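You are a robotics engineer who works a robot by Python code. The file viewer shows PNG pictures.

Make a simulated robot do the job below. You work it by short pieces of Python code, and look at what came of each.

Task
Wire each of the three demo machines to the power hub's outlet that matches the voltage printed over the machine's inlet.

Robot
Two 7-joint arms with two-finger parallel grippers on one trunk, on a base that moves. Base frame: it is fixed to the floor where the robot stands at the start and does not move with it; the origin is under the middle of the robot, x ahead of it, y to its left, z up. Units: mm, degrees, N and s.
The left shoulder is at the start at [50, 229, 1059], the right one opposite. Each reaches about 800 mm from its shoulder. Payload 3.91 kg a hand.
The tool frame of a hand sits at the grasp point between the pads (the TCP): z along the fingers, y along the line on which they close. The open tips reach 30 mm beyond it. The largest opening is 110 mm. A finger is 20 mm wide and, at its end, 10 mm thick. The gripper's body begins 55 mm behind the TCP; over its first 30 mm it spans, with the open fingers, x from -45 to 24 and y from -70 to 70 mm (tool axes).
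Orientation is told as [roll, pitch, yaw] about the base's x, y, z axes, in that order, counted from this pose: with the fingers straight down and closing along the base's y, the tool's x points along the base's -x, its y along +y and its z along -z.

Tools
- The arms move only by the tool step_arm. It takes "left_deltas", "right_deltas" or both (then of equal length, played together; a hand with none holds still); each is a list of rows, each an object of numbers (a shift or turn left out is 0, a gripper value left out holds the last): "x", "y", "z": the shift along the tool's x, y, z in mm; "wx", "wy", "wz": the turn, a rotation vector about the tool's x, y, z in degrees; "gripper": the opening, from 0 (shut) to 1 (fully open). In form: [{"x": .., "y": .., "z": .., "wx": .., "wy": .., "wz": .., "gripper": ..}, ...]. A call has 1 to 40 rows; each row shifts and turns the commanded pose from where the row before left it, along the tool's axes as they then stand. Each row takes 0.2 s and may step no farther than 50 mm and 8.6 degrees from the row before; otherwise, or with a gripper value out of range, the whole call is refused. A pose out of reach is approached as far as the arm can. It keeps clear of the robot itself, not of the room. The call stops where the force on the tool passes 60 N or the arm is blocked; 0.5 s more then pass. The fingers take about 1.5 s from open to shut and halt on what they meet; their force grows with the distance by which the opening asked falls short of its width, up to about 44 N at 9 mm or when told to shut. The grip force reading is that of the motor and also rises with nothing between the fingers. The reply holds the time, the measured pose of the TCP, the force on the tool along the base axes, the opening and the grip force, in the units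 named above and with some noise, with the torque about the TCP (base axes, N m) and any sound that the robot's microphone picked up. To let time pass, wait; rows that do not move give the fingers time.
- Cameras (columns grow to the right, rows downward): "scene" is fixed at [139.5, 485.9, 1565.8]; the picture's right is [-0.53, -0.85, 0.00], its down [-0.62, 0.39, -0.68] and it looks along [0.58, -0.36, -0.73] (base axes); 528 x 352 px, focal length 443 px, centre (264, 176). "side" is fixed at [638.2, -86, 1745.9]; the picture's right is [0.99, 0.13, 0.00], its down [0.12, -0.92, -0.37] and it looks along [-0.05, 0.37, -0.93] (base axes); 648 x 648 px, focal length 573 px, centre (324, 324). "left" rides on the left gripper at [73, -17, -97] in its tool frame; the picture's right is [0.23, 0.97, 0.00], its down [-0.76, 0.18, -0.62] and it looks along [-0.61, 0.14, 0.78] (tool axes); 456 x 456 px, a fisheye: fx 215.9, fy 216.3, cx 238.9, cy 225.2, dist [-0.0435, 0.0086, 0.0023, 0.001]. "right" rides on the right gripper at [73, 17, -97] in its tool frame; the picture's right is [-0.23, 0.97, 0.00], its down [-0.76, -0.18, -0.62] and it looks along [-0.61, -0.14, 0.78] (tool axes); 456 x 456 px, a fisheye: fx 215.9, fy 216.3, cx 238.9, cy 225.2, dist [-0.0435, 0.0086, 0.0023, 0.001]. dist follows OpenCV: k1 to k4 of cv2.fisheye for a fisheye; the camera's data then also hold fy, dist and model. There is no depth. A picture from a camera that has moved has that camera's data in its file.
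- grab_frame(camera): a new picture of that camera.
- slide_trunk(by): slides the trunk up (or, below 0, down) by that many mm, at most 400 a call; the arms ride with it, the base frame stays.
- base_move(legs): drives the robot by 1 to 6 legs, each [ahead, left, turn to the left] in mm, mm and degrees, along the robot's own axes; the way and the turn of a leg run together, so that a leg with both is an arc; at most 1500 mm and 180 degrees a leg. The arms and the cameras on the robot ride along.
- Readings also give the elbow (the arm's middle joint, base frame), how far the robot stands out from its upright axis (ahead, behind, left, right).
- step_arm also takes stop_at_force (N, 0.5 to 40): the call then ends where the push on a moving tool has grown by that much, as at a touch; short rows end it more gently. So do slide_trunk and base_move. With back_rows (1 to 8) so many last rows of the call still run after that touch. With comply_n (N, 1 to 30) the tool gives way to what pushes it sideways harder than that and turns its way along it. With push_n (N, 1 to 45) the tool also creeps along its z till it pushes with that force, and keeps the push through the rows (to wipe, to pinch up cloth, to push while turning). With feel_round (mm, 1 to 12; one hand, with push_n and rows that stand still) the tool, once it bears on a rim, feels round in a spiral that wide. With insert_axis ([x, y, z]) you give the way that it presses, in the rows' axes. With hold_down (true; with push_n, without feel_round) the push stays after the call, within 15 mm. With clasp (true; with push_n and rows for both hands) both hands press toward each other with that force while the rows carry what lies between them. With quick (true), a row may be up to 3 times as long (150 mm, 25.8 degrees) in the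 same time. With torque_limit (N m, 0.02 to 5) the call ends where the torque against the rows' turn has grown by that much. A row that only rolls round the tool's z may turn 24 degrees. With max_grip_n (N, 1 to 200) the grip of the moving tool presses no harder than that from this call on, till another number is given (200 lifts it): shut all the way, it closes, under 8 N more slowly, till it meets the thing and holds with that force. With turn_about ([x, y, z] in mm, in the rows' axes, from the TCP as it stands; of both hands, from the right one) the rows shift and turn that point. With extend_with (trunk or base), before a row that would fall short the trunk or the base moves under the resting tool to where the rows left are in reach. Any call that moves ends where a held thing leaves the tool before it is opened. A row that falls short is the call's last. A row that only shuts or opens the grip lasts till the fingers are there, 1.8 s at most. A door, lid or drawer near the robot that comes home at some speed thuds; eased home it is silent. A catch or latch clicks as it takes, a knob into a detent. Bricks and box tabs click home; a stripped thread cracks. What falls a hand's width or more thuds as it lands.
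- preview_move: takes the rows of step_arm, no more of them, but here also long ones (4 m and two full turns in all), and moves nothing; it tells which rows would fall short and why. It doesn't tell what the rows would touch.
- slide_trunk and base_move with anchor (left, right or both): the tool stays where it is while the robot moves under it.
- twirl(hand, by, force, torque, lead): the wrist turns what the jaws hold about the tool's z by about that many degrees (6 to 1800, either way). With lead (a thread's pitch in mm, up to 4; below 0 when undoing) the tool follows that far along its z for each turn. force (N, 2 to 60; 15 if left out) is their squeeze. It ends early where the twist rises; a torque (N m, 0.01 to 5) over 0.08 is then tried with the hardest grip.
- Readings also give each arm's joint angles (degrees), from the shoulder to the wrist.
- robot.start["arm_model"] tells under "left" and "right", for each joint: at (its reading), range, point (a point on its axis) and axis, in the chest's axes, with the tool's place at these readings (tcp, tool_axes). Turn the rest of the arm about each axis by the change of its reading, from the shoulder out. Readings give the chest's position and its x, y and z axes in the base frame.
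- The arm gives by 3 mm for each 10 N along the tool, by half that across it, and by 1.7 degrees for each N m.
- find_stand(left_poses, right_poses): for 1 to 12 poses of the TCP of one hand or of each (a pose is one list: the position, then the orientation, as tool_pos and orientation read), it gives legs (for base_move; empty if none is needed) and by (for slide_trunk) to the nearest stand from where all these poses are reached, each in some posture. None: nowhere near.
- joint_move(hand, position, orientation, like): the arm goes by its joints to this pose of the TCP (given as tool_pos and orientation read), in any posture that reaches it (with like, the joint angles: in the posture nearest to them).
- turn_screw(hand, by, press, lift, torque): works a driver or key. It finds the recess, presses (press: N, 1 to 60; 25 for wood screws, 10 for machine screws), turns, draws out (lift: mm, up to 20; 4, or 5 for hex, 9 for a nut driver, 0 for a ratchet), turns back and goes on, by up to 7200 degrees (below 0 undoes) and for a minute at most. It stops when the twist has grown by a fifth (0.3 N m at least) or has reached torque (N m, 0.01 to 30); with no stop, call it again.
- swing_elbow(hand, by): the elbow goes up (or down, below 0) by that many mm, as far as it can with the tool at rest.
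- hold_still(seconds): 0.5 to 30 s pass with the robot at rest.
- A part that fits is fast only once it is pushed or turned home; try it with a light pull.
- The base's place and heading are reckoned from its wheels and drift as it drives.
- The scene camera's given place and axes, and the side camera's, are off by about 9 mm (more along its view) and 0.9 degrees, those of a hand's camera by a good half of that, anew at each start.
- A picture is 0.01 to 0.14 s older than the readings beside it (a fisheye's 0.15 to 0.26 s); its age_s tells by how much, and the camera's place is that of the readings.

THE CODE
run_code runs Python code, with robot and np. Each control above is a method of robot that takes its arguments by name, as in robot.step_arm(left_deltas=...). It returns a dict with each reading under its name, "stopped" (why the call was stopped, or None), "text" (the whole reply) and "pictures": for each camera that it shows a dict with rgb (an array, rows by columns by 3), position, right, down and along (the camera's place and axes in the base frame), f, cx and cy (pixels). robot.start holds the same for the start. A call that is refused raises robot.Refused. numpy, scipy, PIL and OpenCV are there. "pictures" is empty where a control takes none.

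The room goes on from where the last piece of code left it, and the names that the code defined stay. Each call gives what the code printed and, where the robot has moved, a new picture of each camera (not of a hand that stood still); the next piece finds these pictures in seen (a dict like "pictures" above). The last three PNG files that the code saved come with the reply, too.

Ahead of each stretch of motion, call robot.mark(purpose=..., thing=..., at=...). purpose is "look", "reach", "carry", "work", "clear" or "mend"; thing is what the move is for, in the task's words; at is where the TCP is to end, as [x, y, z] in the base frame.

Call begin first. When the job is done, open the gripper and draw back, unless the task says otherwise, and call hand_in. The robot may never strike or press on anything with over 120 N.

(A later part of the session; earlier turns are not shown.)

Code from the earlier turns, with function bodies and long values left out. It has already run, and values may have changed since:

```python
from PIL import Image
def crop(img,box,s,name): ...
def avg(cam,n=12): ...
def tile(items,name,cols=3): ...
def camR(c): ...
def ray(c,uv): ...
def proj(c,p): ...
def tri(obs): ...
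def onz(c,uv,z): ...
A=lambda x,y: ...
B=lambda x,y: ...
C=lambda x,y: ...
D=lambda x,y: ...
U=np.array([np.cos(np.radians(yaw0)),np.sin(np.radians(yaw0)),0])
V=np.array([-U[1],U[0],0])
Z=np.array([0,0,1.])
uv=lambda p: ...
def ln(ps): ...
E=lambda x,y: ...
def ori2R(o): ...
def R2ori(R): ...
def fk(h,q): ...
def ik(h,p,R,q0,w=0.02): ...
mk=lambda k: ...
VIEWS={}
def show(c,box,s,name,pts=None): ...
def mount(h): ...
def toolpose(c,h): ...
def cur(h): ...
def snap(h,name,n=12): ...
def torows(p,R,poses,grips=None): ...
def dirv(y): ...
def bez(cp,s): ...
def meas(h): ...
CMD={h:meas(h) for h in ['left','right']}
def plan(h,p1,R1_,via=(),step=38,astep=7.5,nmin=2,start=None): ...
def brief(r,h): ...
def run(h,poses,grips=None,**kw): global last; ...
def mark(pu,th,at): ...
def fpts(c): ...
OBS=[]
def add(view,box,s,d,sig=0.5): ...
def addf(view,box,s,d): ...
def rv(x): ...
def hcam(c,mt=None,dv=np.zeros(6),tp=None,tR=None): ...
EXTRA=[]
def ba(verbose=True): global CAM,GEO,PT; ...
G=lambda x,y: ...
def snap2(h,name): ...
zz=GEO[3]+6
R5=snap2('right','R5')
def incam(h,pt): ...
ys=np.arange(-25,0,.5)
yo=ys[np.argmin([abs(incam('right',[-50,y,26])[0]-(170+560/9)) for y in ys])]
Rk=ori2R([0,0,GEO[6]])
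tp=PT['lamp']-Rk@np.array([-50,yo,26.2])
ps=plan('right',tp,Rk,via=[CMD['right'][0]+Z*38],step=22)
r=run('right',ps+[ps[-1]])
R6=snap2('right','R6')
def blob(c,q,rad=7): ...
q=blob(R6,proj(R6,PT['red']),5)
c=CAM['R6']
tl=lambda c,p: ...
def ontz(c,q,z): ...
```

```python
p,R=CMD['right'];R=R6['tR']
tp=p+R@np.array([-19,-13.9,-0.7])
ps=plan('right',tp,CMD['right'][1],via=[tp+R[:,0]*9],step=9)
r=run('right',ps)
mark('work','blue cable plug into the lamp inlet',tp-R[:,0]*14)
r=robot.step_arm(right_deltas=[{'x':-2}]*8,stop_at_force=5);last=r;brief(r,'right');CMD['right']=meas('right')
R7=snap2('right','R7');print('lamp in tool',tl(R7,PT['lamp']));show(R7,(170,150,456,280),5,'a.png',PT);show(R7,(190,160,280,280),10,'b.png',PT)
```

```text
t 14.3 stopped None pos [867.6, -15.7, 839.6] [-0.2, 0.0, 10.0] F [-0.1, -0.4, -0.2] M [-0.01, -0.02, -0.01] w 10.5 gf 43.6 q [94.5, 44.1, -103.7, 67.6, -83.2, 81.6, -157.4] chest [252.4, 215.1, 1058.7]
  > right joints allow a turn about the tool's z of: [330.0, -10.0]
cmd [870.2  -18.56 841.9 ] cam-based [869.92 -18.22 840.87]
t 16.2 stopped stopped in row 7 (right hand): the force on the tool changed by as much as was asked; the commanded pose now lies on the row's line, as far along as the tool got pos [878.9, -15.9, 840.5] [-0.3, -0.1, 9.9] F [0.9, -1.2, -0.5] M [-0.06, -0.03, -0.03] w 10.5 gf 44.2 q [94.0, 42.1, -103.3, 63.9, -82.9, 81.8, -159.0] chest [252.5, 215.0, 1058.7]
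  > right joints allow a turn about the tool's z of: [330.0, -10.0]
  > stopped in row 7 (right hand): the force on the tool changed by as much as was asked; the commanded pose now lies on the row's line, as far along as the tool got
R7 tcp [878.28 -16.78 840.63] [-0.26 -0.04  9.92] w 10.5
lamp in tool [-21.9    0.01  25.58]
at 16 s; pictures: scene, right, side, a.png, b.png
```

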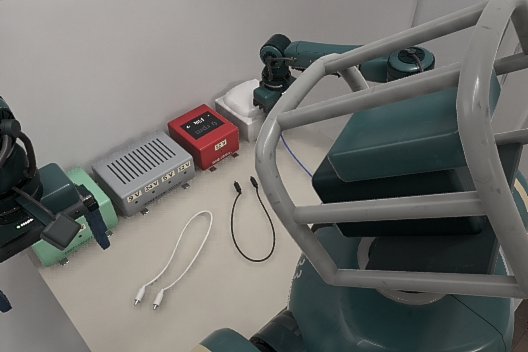

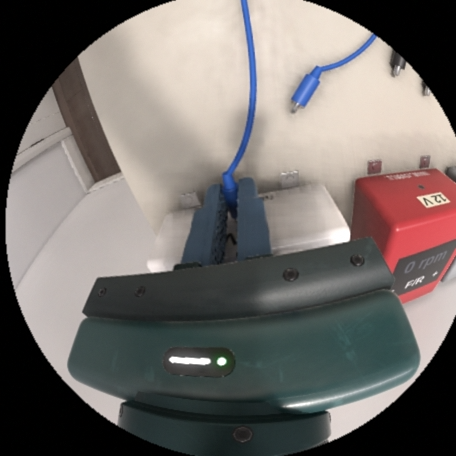

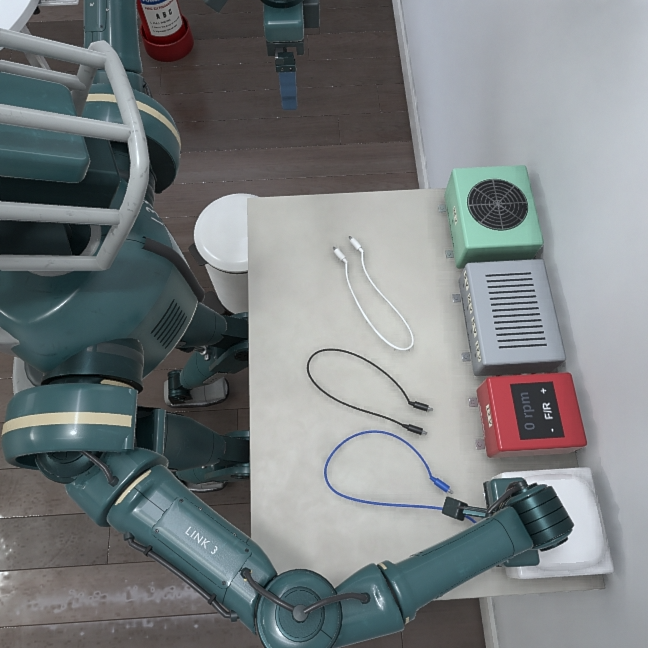

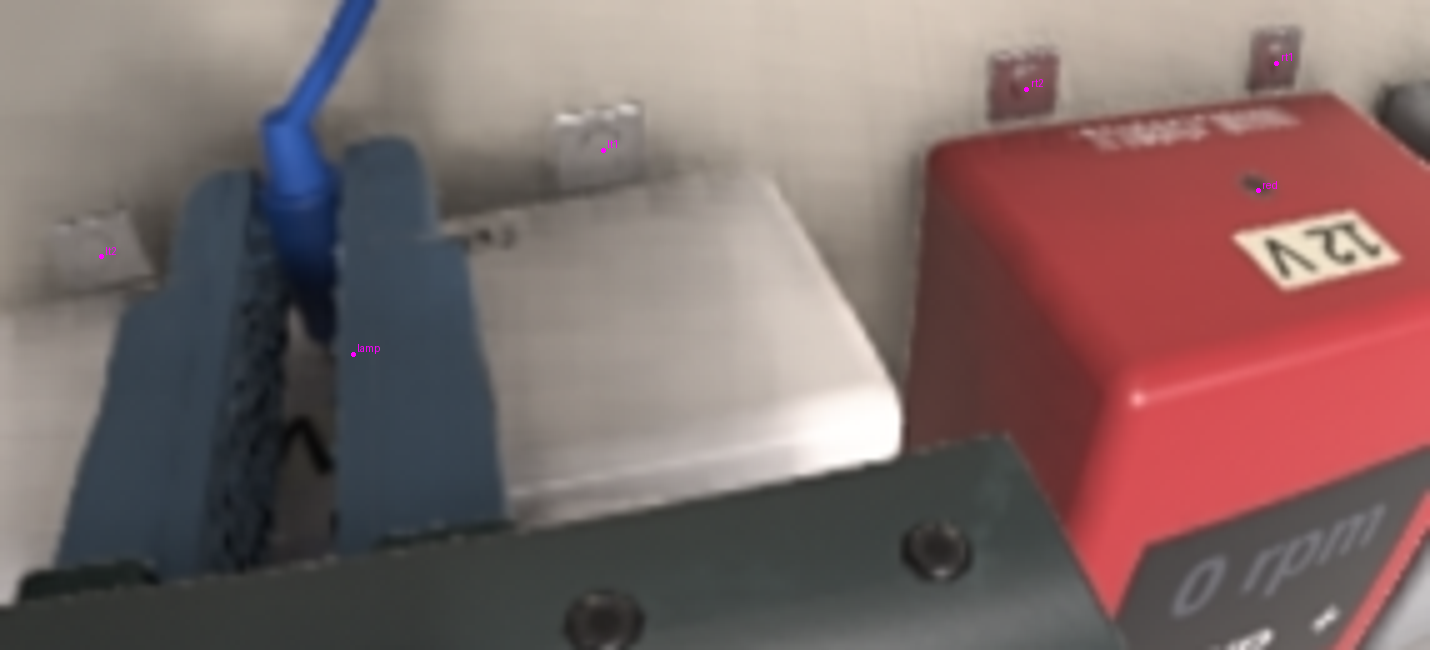

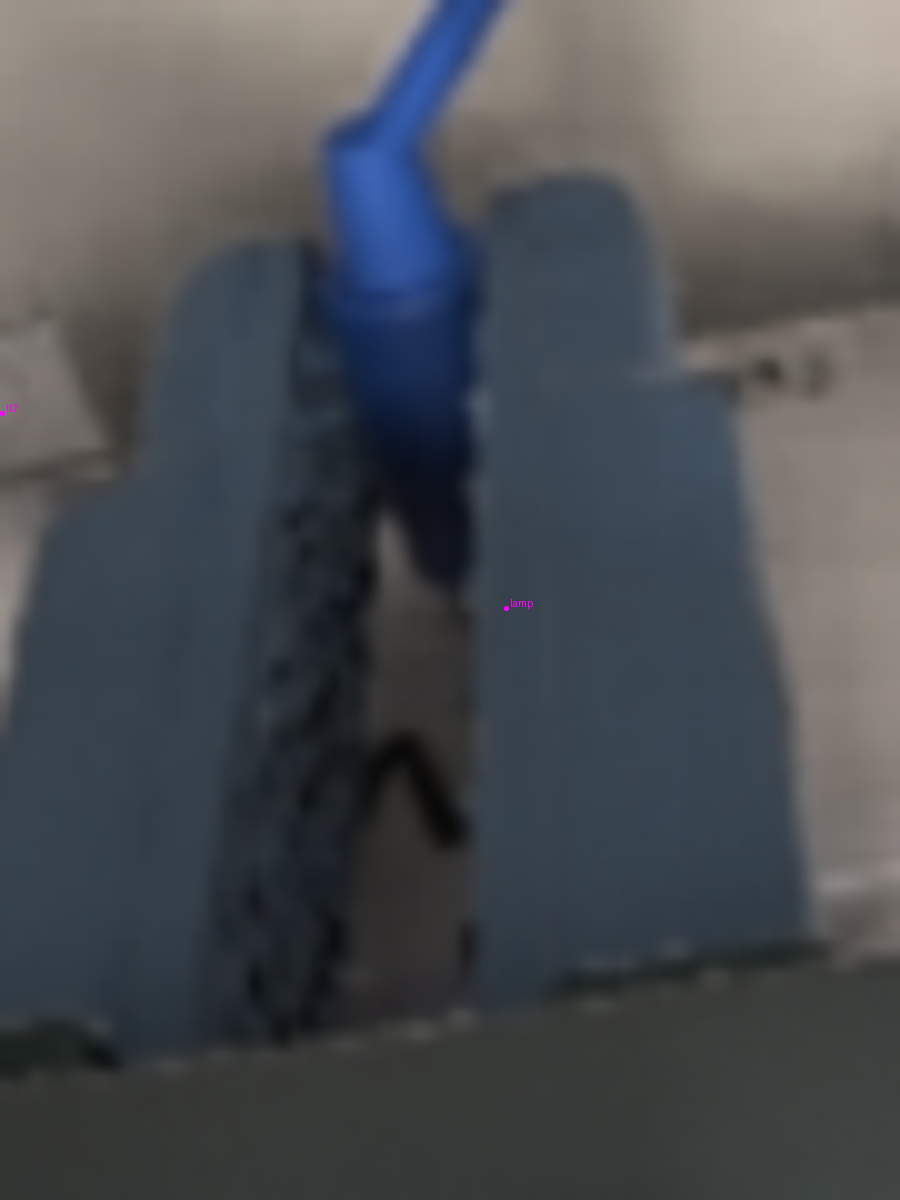

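```python
r=robot.step_arm(right_deltas=[{'x':-1}]*9,stop_at_force=16);last=r;brief(r,'right');CMD['right']=meas('right')
R8=snap2('right','R8');print('lamp in tool',tl(R8,PT['lamp']));show(R8,(170,150,456,280),5,'a.png',PT);show(R8,(190,160,280,280),10,'b.png',PT)
```

```text
t 18.3 stopped None pos [884.7, -13.3, 841.7] [-0.5, 0.5, 10.3] F [-8.0, -3.5, 1.2] M [-0.05, 0.17, -0.01] w 10.5 gf 44.3 q [93.5, 40.2, -103.1, 60.3, -82.4, 82.8, -161.0] chest [251.7, 214.9, 1058.7]
  > right joints allow a turn about the tool's z of: [330.0, -10.0]
  > heard: snap
R8 tcp [885.29 -14.54 841.33] [-0.5   0.73 10.22] w 10.5
lamp in tool [-15.47  -1.26  26.36]
at 18 s; pictures: scene, right, side, a.png, b.png
```

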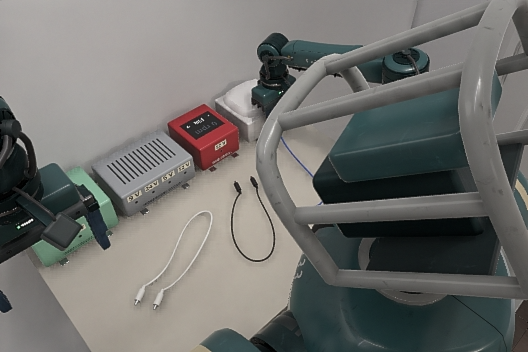

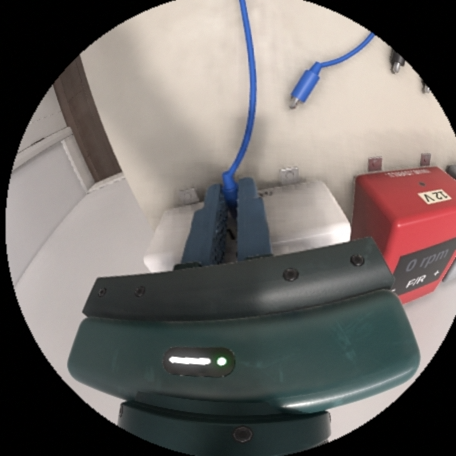

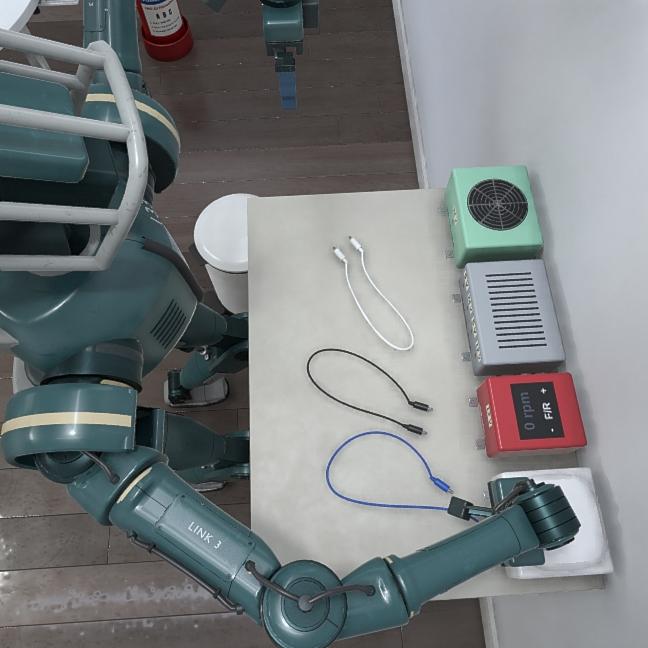

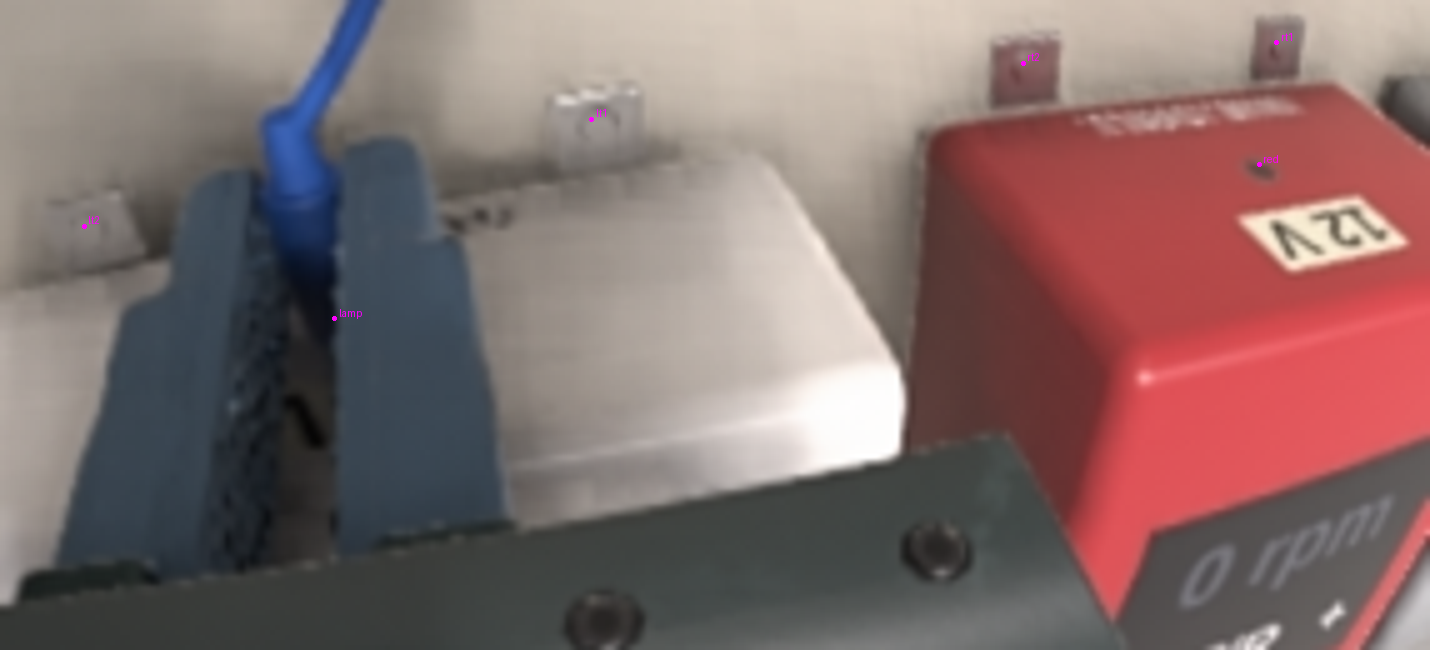

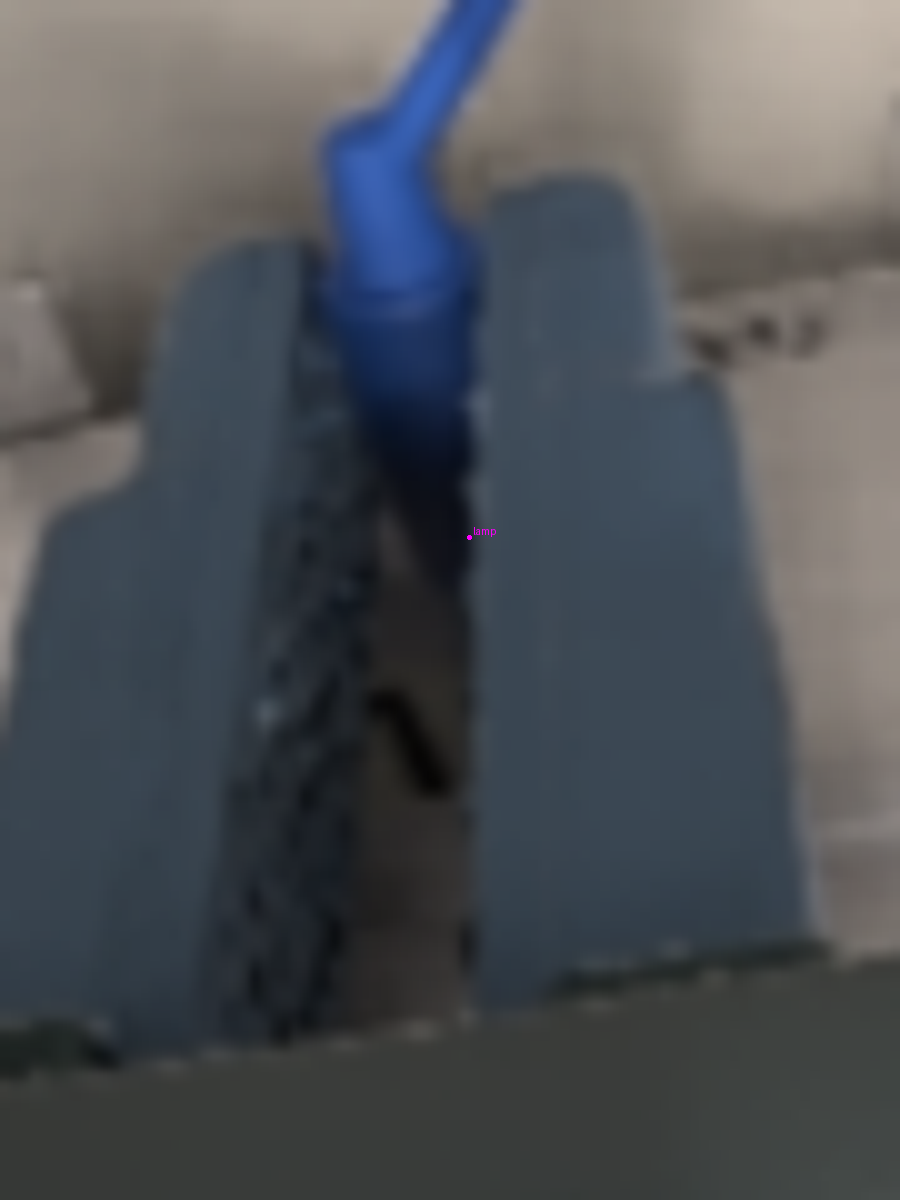

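```python
mark('work','light pull on the blue plug in the lamp',CMD['right'][0]-U*2)
r=robot.step_arm(right_deltas=[{'x':2},{'x':1.6},{'x':0},{'x':0}]);last=r;brief(r,'right');CMD['right']=meas('right')
R9=snap2('right','R9');print('lamp in tool',tl(R9,PT['lamp']));tile([(c['rgb'],(190,160,310,270),5) for c in (R7,R8,R9)],'a.png')
```

```text
t 19.2 stopped None pos [884.5, -13.3, 841.5] [-0.5, 0.0, 10.2] F [-0.4, -2.8, -0.3] M [-0.08, -0.01, -0.08] w 10.5 gf 43.9 q [93.7, 40.8, -103.1, 61.5, -82.9, 82.2, -160.3] chest [252.4, 214.9, 1058.7]
  > left_mean force: [0.07, -0.26, 0.27]
  > right_mean force: [-0.26, -2.5, -0.13]
  > right joints allow a turn about the tool's z of: [330.0, -10.0]
R9 tcp [884.65 -14.32 841.45] [-0.48  0.15 10.22] w 10.5
lamp in tool [-15.62  -1.43  26.46]
at 19 s; pictures: scene, side, a.png
```

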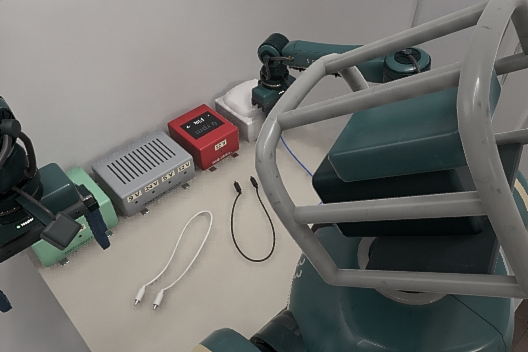

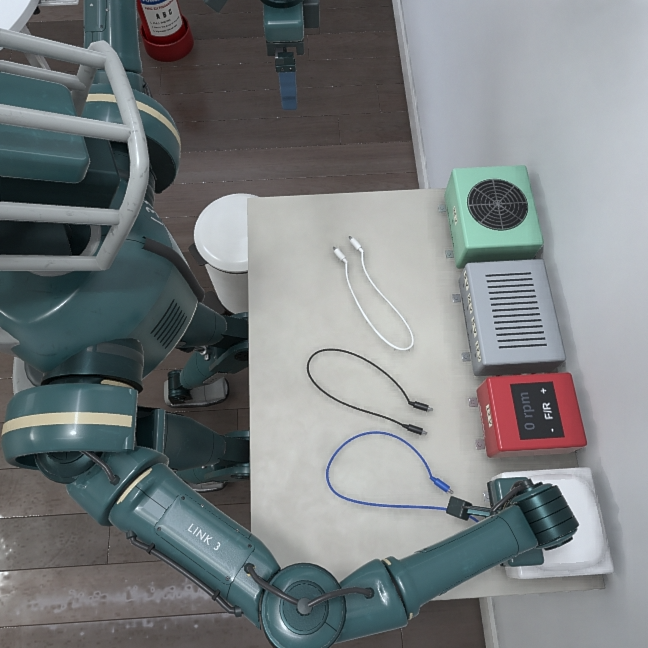

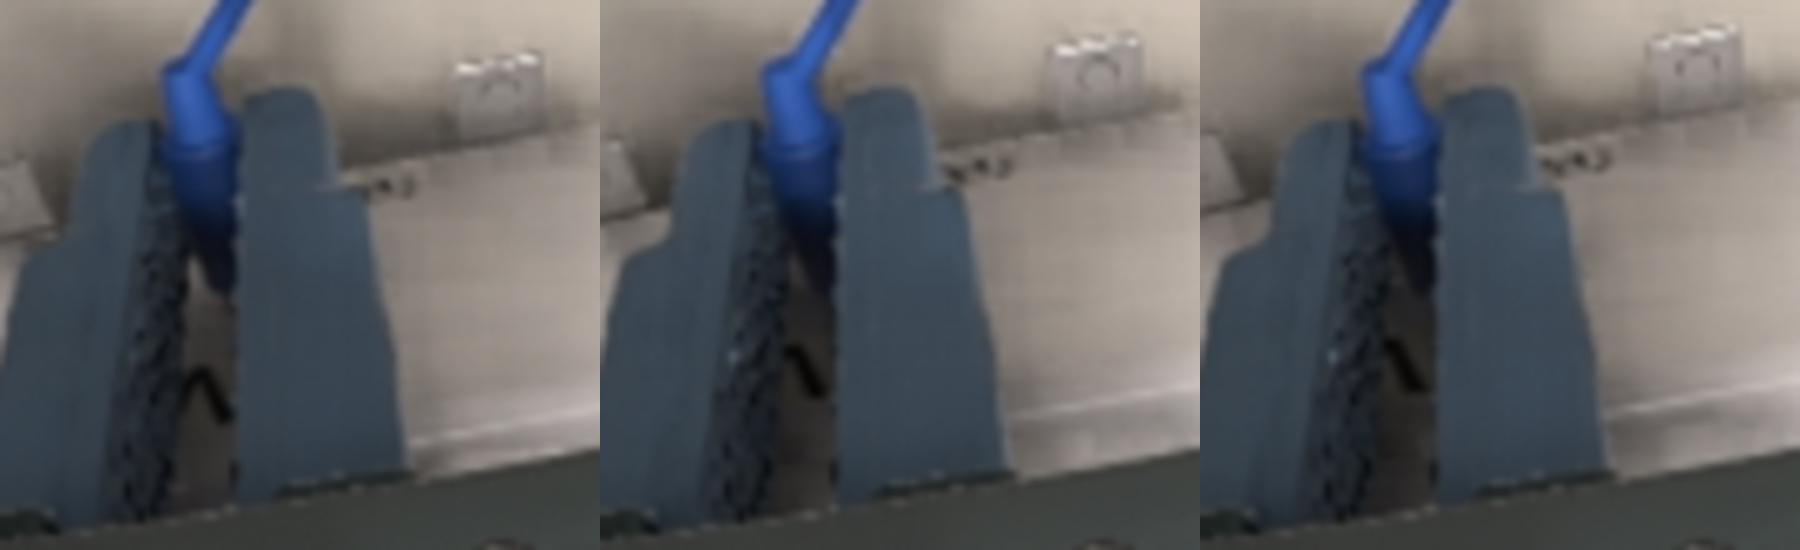

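```python
r=robot.step_arm(right_deltas=[{'x':1.6,'y':-0.5},{'x':0},{'x':0}]);last=r;brief(r,'right');CMD['right']=meas('right')
R10=snap2('right','R10');print('lamp in tool',tl(R10,PT['lamp']));tile([(c['rgb'],(190,160,310,270),5) for c in (R9,R10)],'a.png',2)
show(R10,(270,40,350,125),10,'b.png',PT)
```

```text
t 19.9 stopped None pos [884.3, -13.4, 841.3] [-0.4, -0.4, 10.4] F [5.4, -1.2, -0.5] M [-0.04, -0.12, -0.03] w 10.5 gf 44.5 q [93.7, 41.2, -103.1, 62.3, -83.1, 81.7, -160.0] chest [251.4, 216.1, 1058.8]
  > left_mean force: [0.07, -0.55, -0.08]
  > right_mean force: [5.44, -0.79, -0.79]
  > right joints allow a turn about the tool's z of: [330.0, -10.0]
R10 tcp [884.31 -14.93 839.75] [-0.38 -0.26 10.22] w 10.5
lamp in tool [-15.76  -1.21  25.62]
at 20 s; pictures: scene, side, a.png, b.png
```

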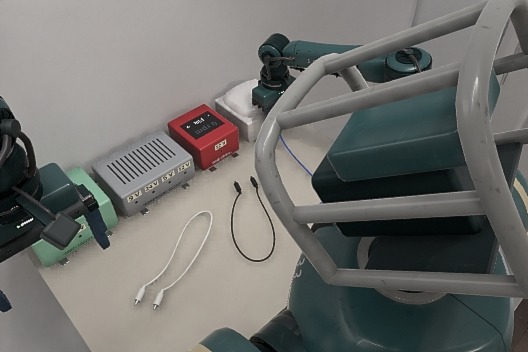

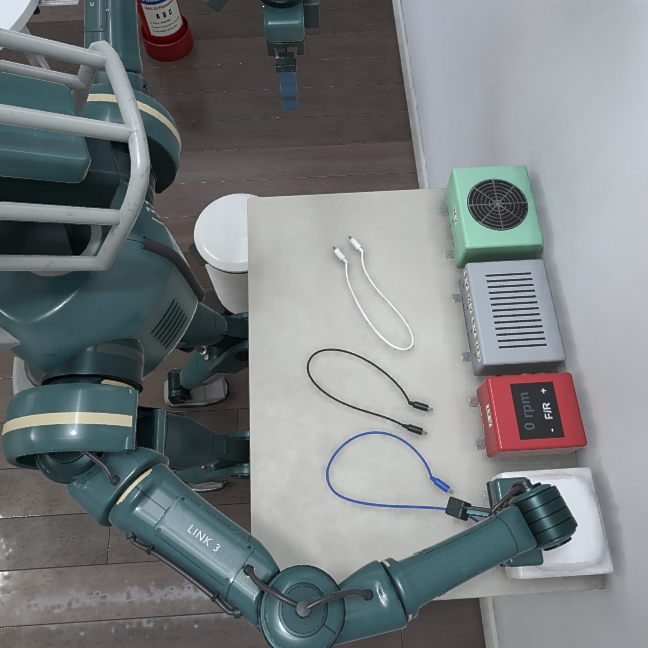

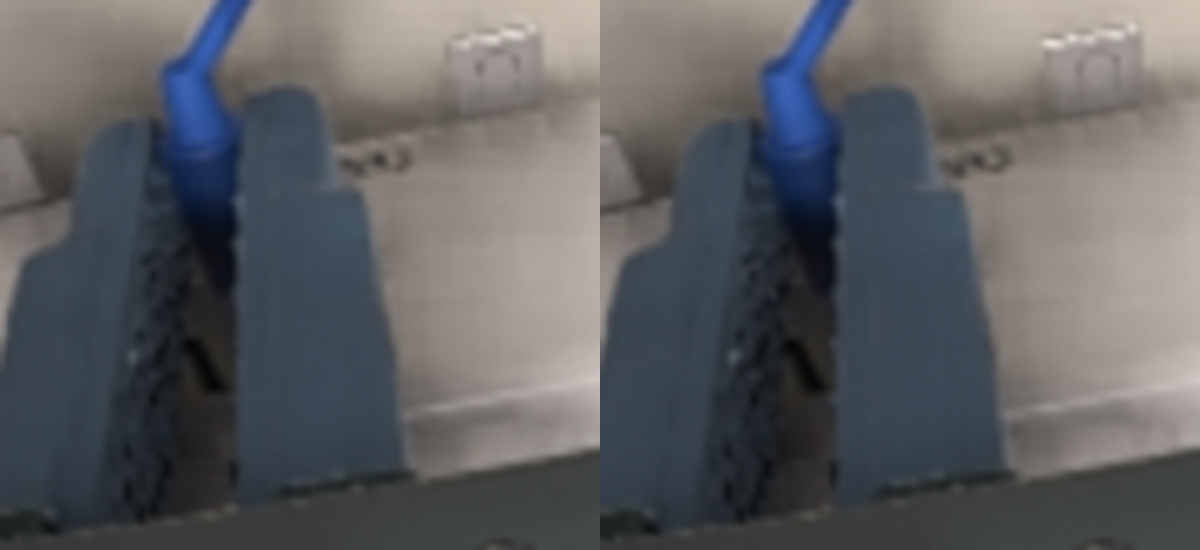

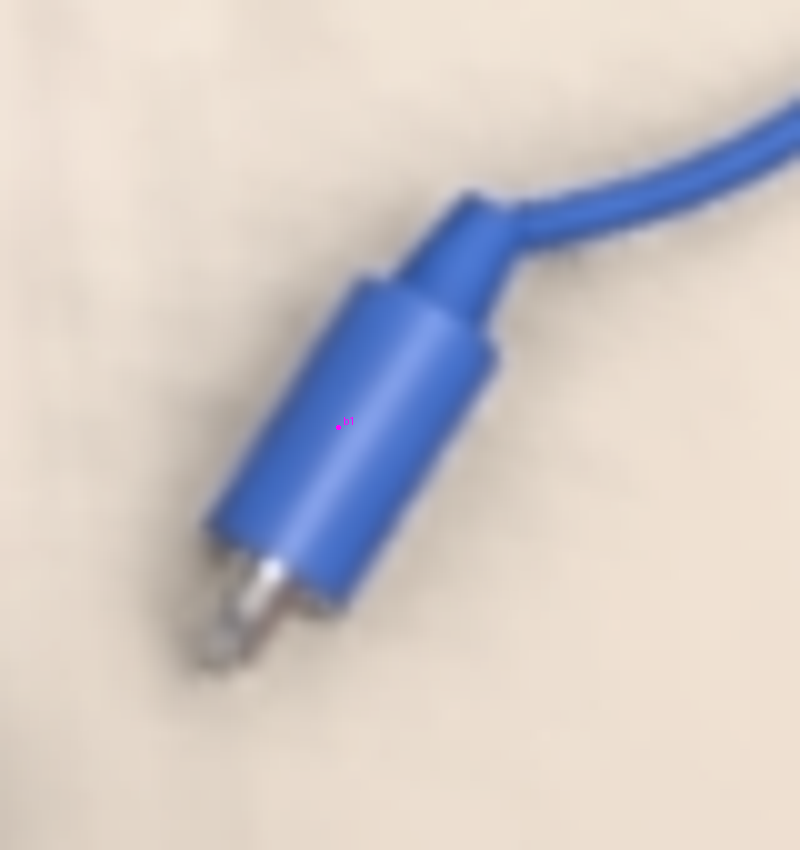

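```python
def plugpose(c,box,s,rear,front):
    f=lambda a:onz(c,(box[0]+a[0]/s,box[1]+a[1]/s),GEO[3]+5.6)
    a=[f(x) for x in rear];b=[f(x) for x in front];d=(b[0]+b[1]-a[0]-a[1])/2;ce=(a[0]+a[1]+b[0]+b[1])/4
    y=np.degrees(np.arctan2(d[1],d[0]));print('plug',ce,'yaw',y,'len',np.linalg.norm(d),'dia',np.linalg.norm(a[0]-a[1]),np.linalg.norm(b[0]-b[1]));return ce,y
pb1,yb1=plugpose(R10,(270,40),10,[(358,280),(500,358)],[(205,530),(343,610)]);print(PT['b1'])
mark('clear','blue cable plug in the lamp',CMD['right'][0]+Z*20-U*10)
r=robot.step_arm(right_deltas=[{'x':-1.2,'gripper':32/110},{'gripper':32/110},{'z':-7,'x':2},{'z':-8,'x':4,'y':1.5},{'z':-5,'x':5,'y':2.5},{'x':0}]);last=r;brief(r,'right');CMD['right']=meas('right')
R11=snap2('right','R11');show(R11,(170,130,310,270),7,'a.png');Image.open('a.png').rotate(180).save('a.png');show(R11,(250,40,350,135),9,'b.png',{'b1':pb1})
```

```text
plug [809.72  39.7  785.9 ] yaw -29.010797367618107 len 23.51964480433897 dia 11.664142611797708 11.59455888564718
[808.64  38.49 786.39]
t 21.3 stopped None pos [870.8, -13.4, 861.7] [-0.1, -0.2, 10.2] F [0.6, 0.5, -0.4] M [-0.04, 0.01, -0.02] w 32.7 gf 0.0 q [96.0, 43.4, -102.5, 66.6, -82.8, 84.0, -157.8] chest [250.4, 214.9, 1060.5]
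  > right joints allow a turn about the tool's z of: [330.0, -10.0]
R11 tcp [873.01 -12.49 860.52] [-0.06 -0.08 10.27] w 32.7
at 21 s; pictures: scene, right, side, a.png, b.png
```

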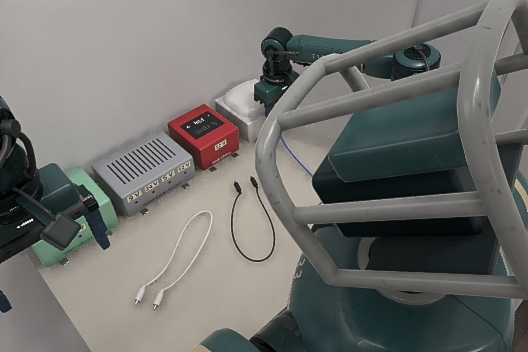

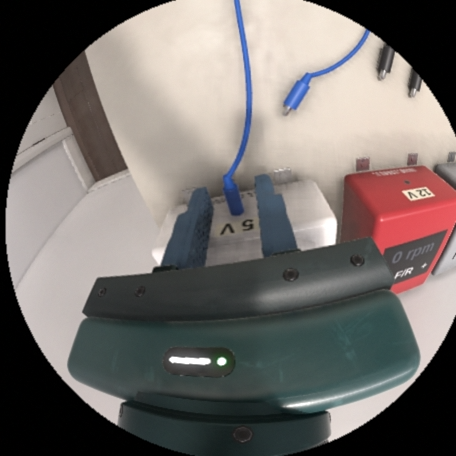

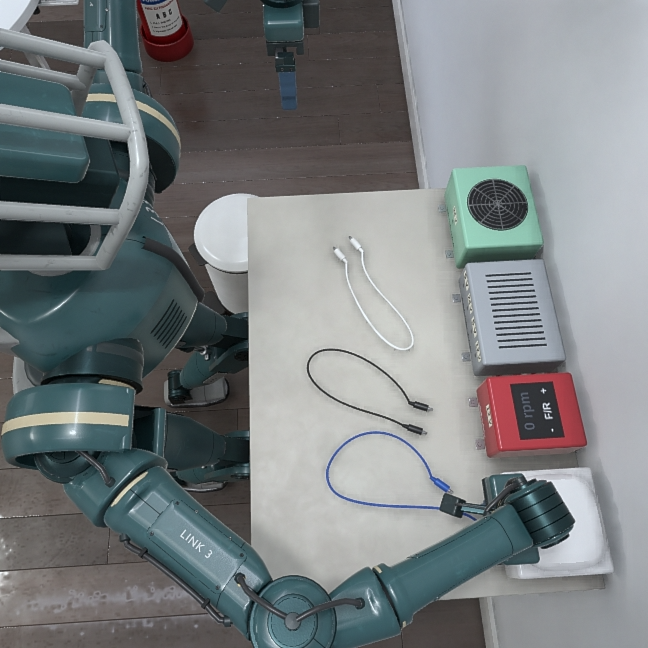

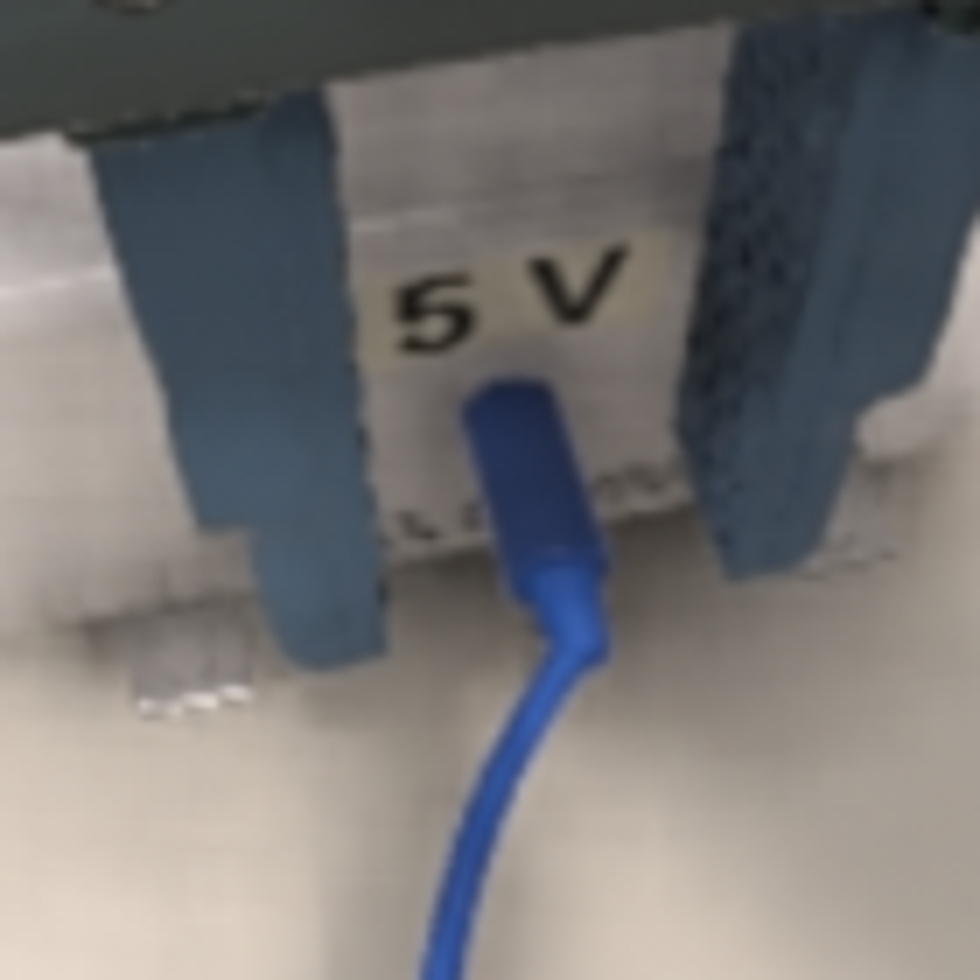

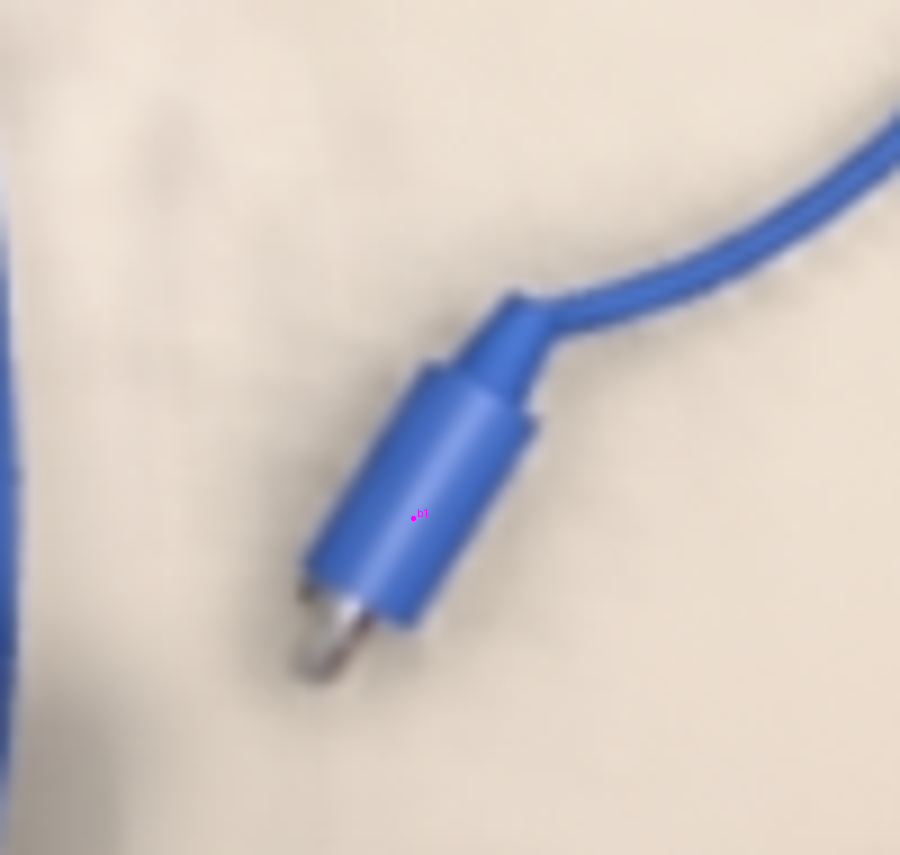

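```python
p2,y2=plugpose(R11,(250,40),9,[(424,365),(540,428)],[(301,567),(414,633)])
pb1=(pb1+p2)/2;yb1=(yb1+y2)/2
def reach(h,pc,y,thing,name,up=70,via=None,z=812.3,step=30):
    g=pc-dirv(y)*4;g[2]=z;mark('reach',thing,g)
    ps=plan(h,g+Z*2,ori2R([0,0,y]),via=(via or [])+[g+Z*up],step=step);ps+=[(g,ps[-1][1])]*2
    run(h,ps);c=snap2(h,name);show(c,(170,120,320,250),9,'a.png',{'c':pc});return c
R12=reach('right',pb1,yb1,'other plug of the blue cable','R12')
```

```text
plug [807.56  40.4  785.9 ] yaw -29.20518159348357 len 23.508905112959066 dia 12.002040249871861 12.072799860428116
t 23.1 stopped None pos [804.6, 42.2, 812.6] [-0.1, 0.0, -29.2] F [-1.0, 0.1, 0.5] M [0.0, -0.03, -0.01] w 32.7 gf 0.1 q [94.1, 46.1, -106.4, 86.9, -86.4, 76.9, -100.8] chest [250.5, 214.9, 1060.2]
  > right joints allow a turn about the tool's z of: [270.0, -70.0]
cmd [805.15  42.   812.3 ] cam-based [805.74  42.25 811.8 ]
R12 tcp [805.74  42.25 811.8 ] [ -0.1    0.03 -29.17] w 32.7
at 23 s; pictures: scene, right, side, a.png
```

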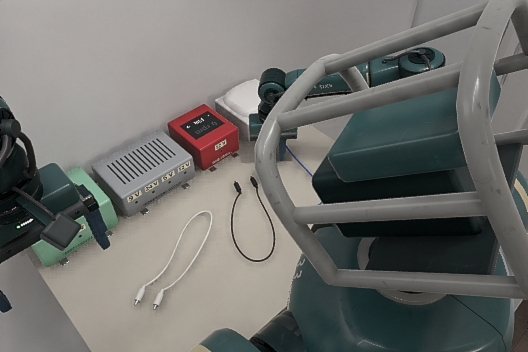

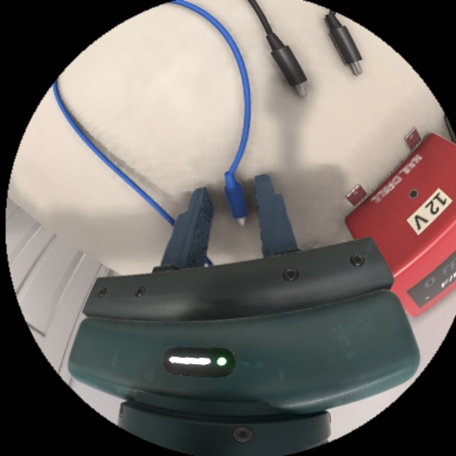

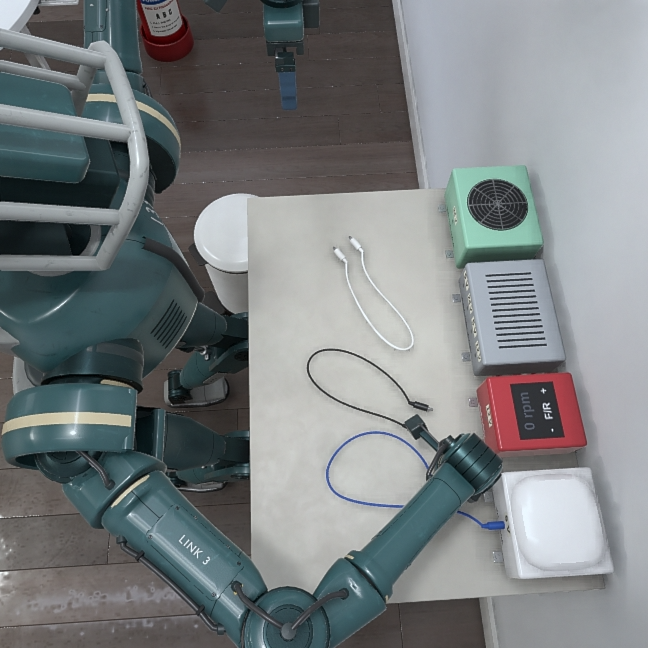

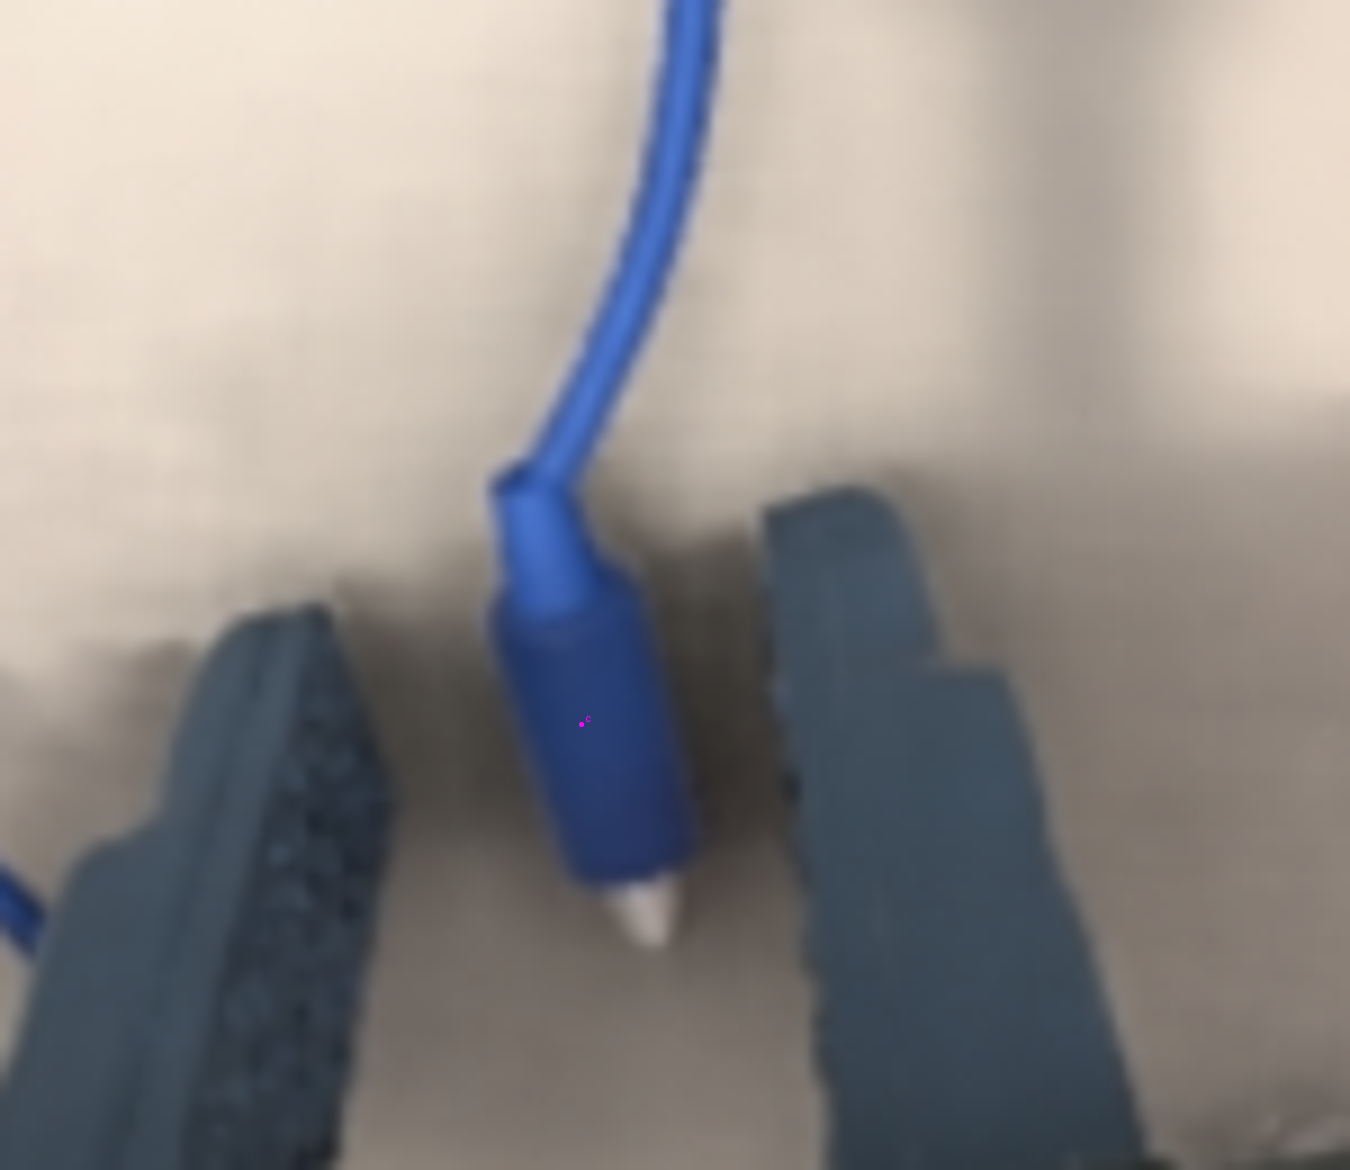

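```python
def grip(h,dx=0,dy=0,dz=0,dyaw=0):
    p,R=CMD[h];p1=p+R@np.array([dx,dy,dz]);R1_=rv([0,0,dyaw])@R
    return run(h,[(p1,R1_),(p1,R1_)],[0.22,0])
grip('right',dy=.6,dz=.5)
Rk=ori2R([0,0,GEO[6]]);tp=PT['h5']-Rk@np.array([-50,30,26.2+28])
mark('carry','blue cable plug to the hub 5 V outlet',PT['h5']-Rk@np.array([-16,0,26.2]))
ps=plan('right',tp,Rk,via=[CMD['right'][0]+Z*170-U*25,tp+Z*75-V*70-U*45],step=30)
r=run('right',ps+[ps[-1]]*2)
R13=snap2('right','R13');show(R13,(130,130,440,280),5,'a.png',PT);show(R13,(200,160,400,270),7,'b.png');Image.open('b.png').rotate(180).save('b.png')
```

```text
t 24.1 stopped None pos [804.9, 42.5, 811.7] [-0.1, 0.0, -29.2] F [-0.2, 0.1, 1.0] M [0.0, 0.01, -0.04] w 10.1 gf 43.8 q [94.0, 46.0, -106.4, 86.9, -86.4, 76.8, -100.9] chest [250.4, 215.0, 1060.2]
  > right joints allow a turn about the tool's z of: [270.0, -70.0]
cmd [805.44  42.52 811.8 ] cam-based [806.53  40.6  810.57]
t 27.6 stopped None pos [799.2, 260.3, 870.5] [-0.2, 0.5, 10.0] F [0.5, -0.6, 0.1] M [0.02, 0.0, -0.01] w 10.1 gf 44.4 q [95.2, 12.8, -99.0, 67.3, -82.0, 85.2, -126.3] chest [252.1, 214.7, 1059.7]
  > left_mean force: [0.18, -0.1, 0.14]
  > right_mean force: [0.07, 0.12, -0.51]
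  > right joints allow a turn about the tool's z of: [300.0, -40.0]
cmd [800.34 261.47 869.39] cam-based [799.22 260.66 869.91]
R13 tcp [799.22 260.66 869.91] [-0.12  0.58 10.  ] w 10.1
at 28 s; pictures: scene, right, side, a.png, b.png
```

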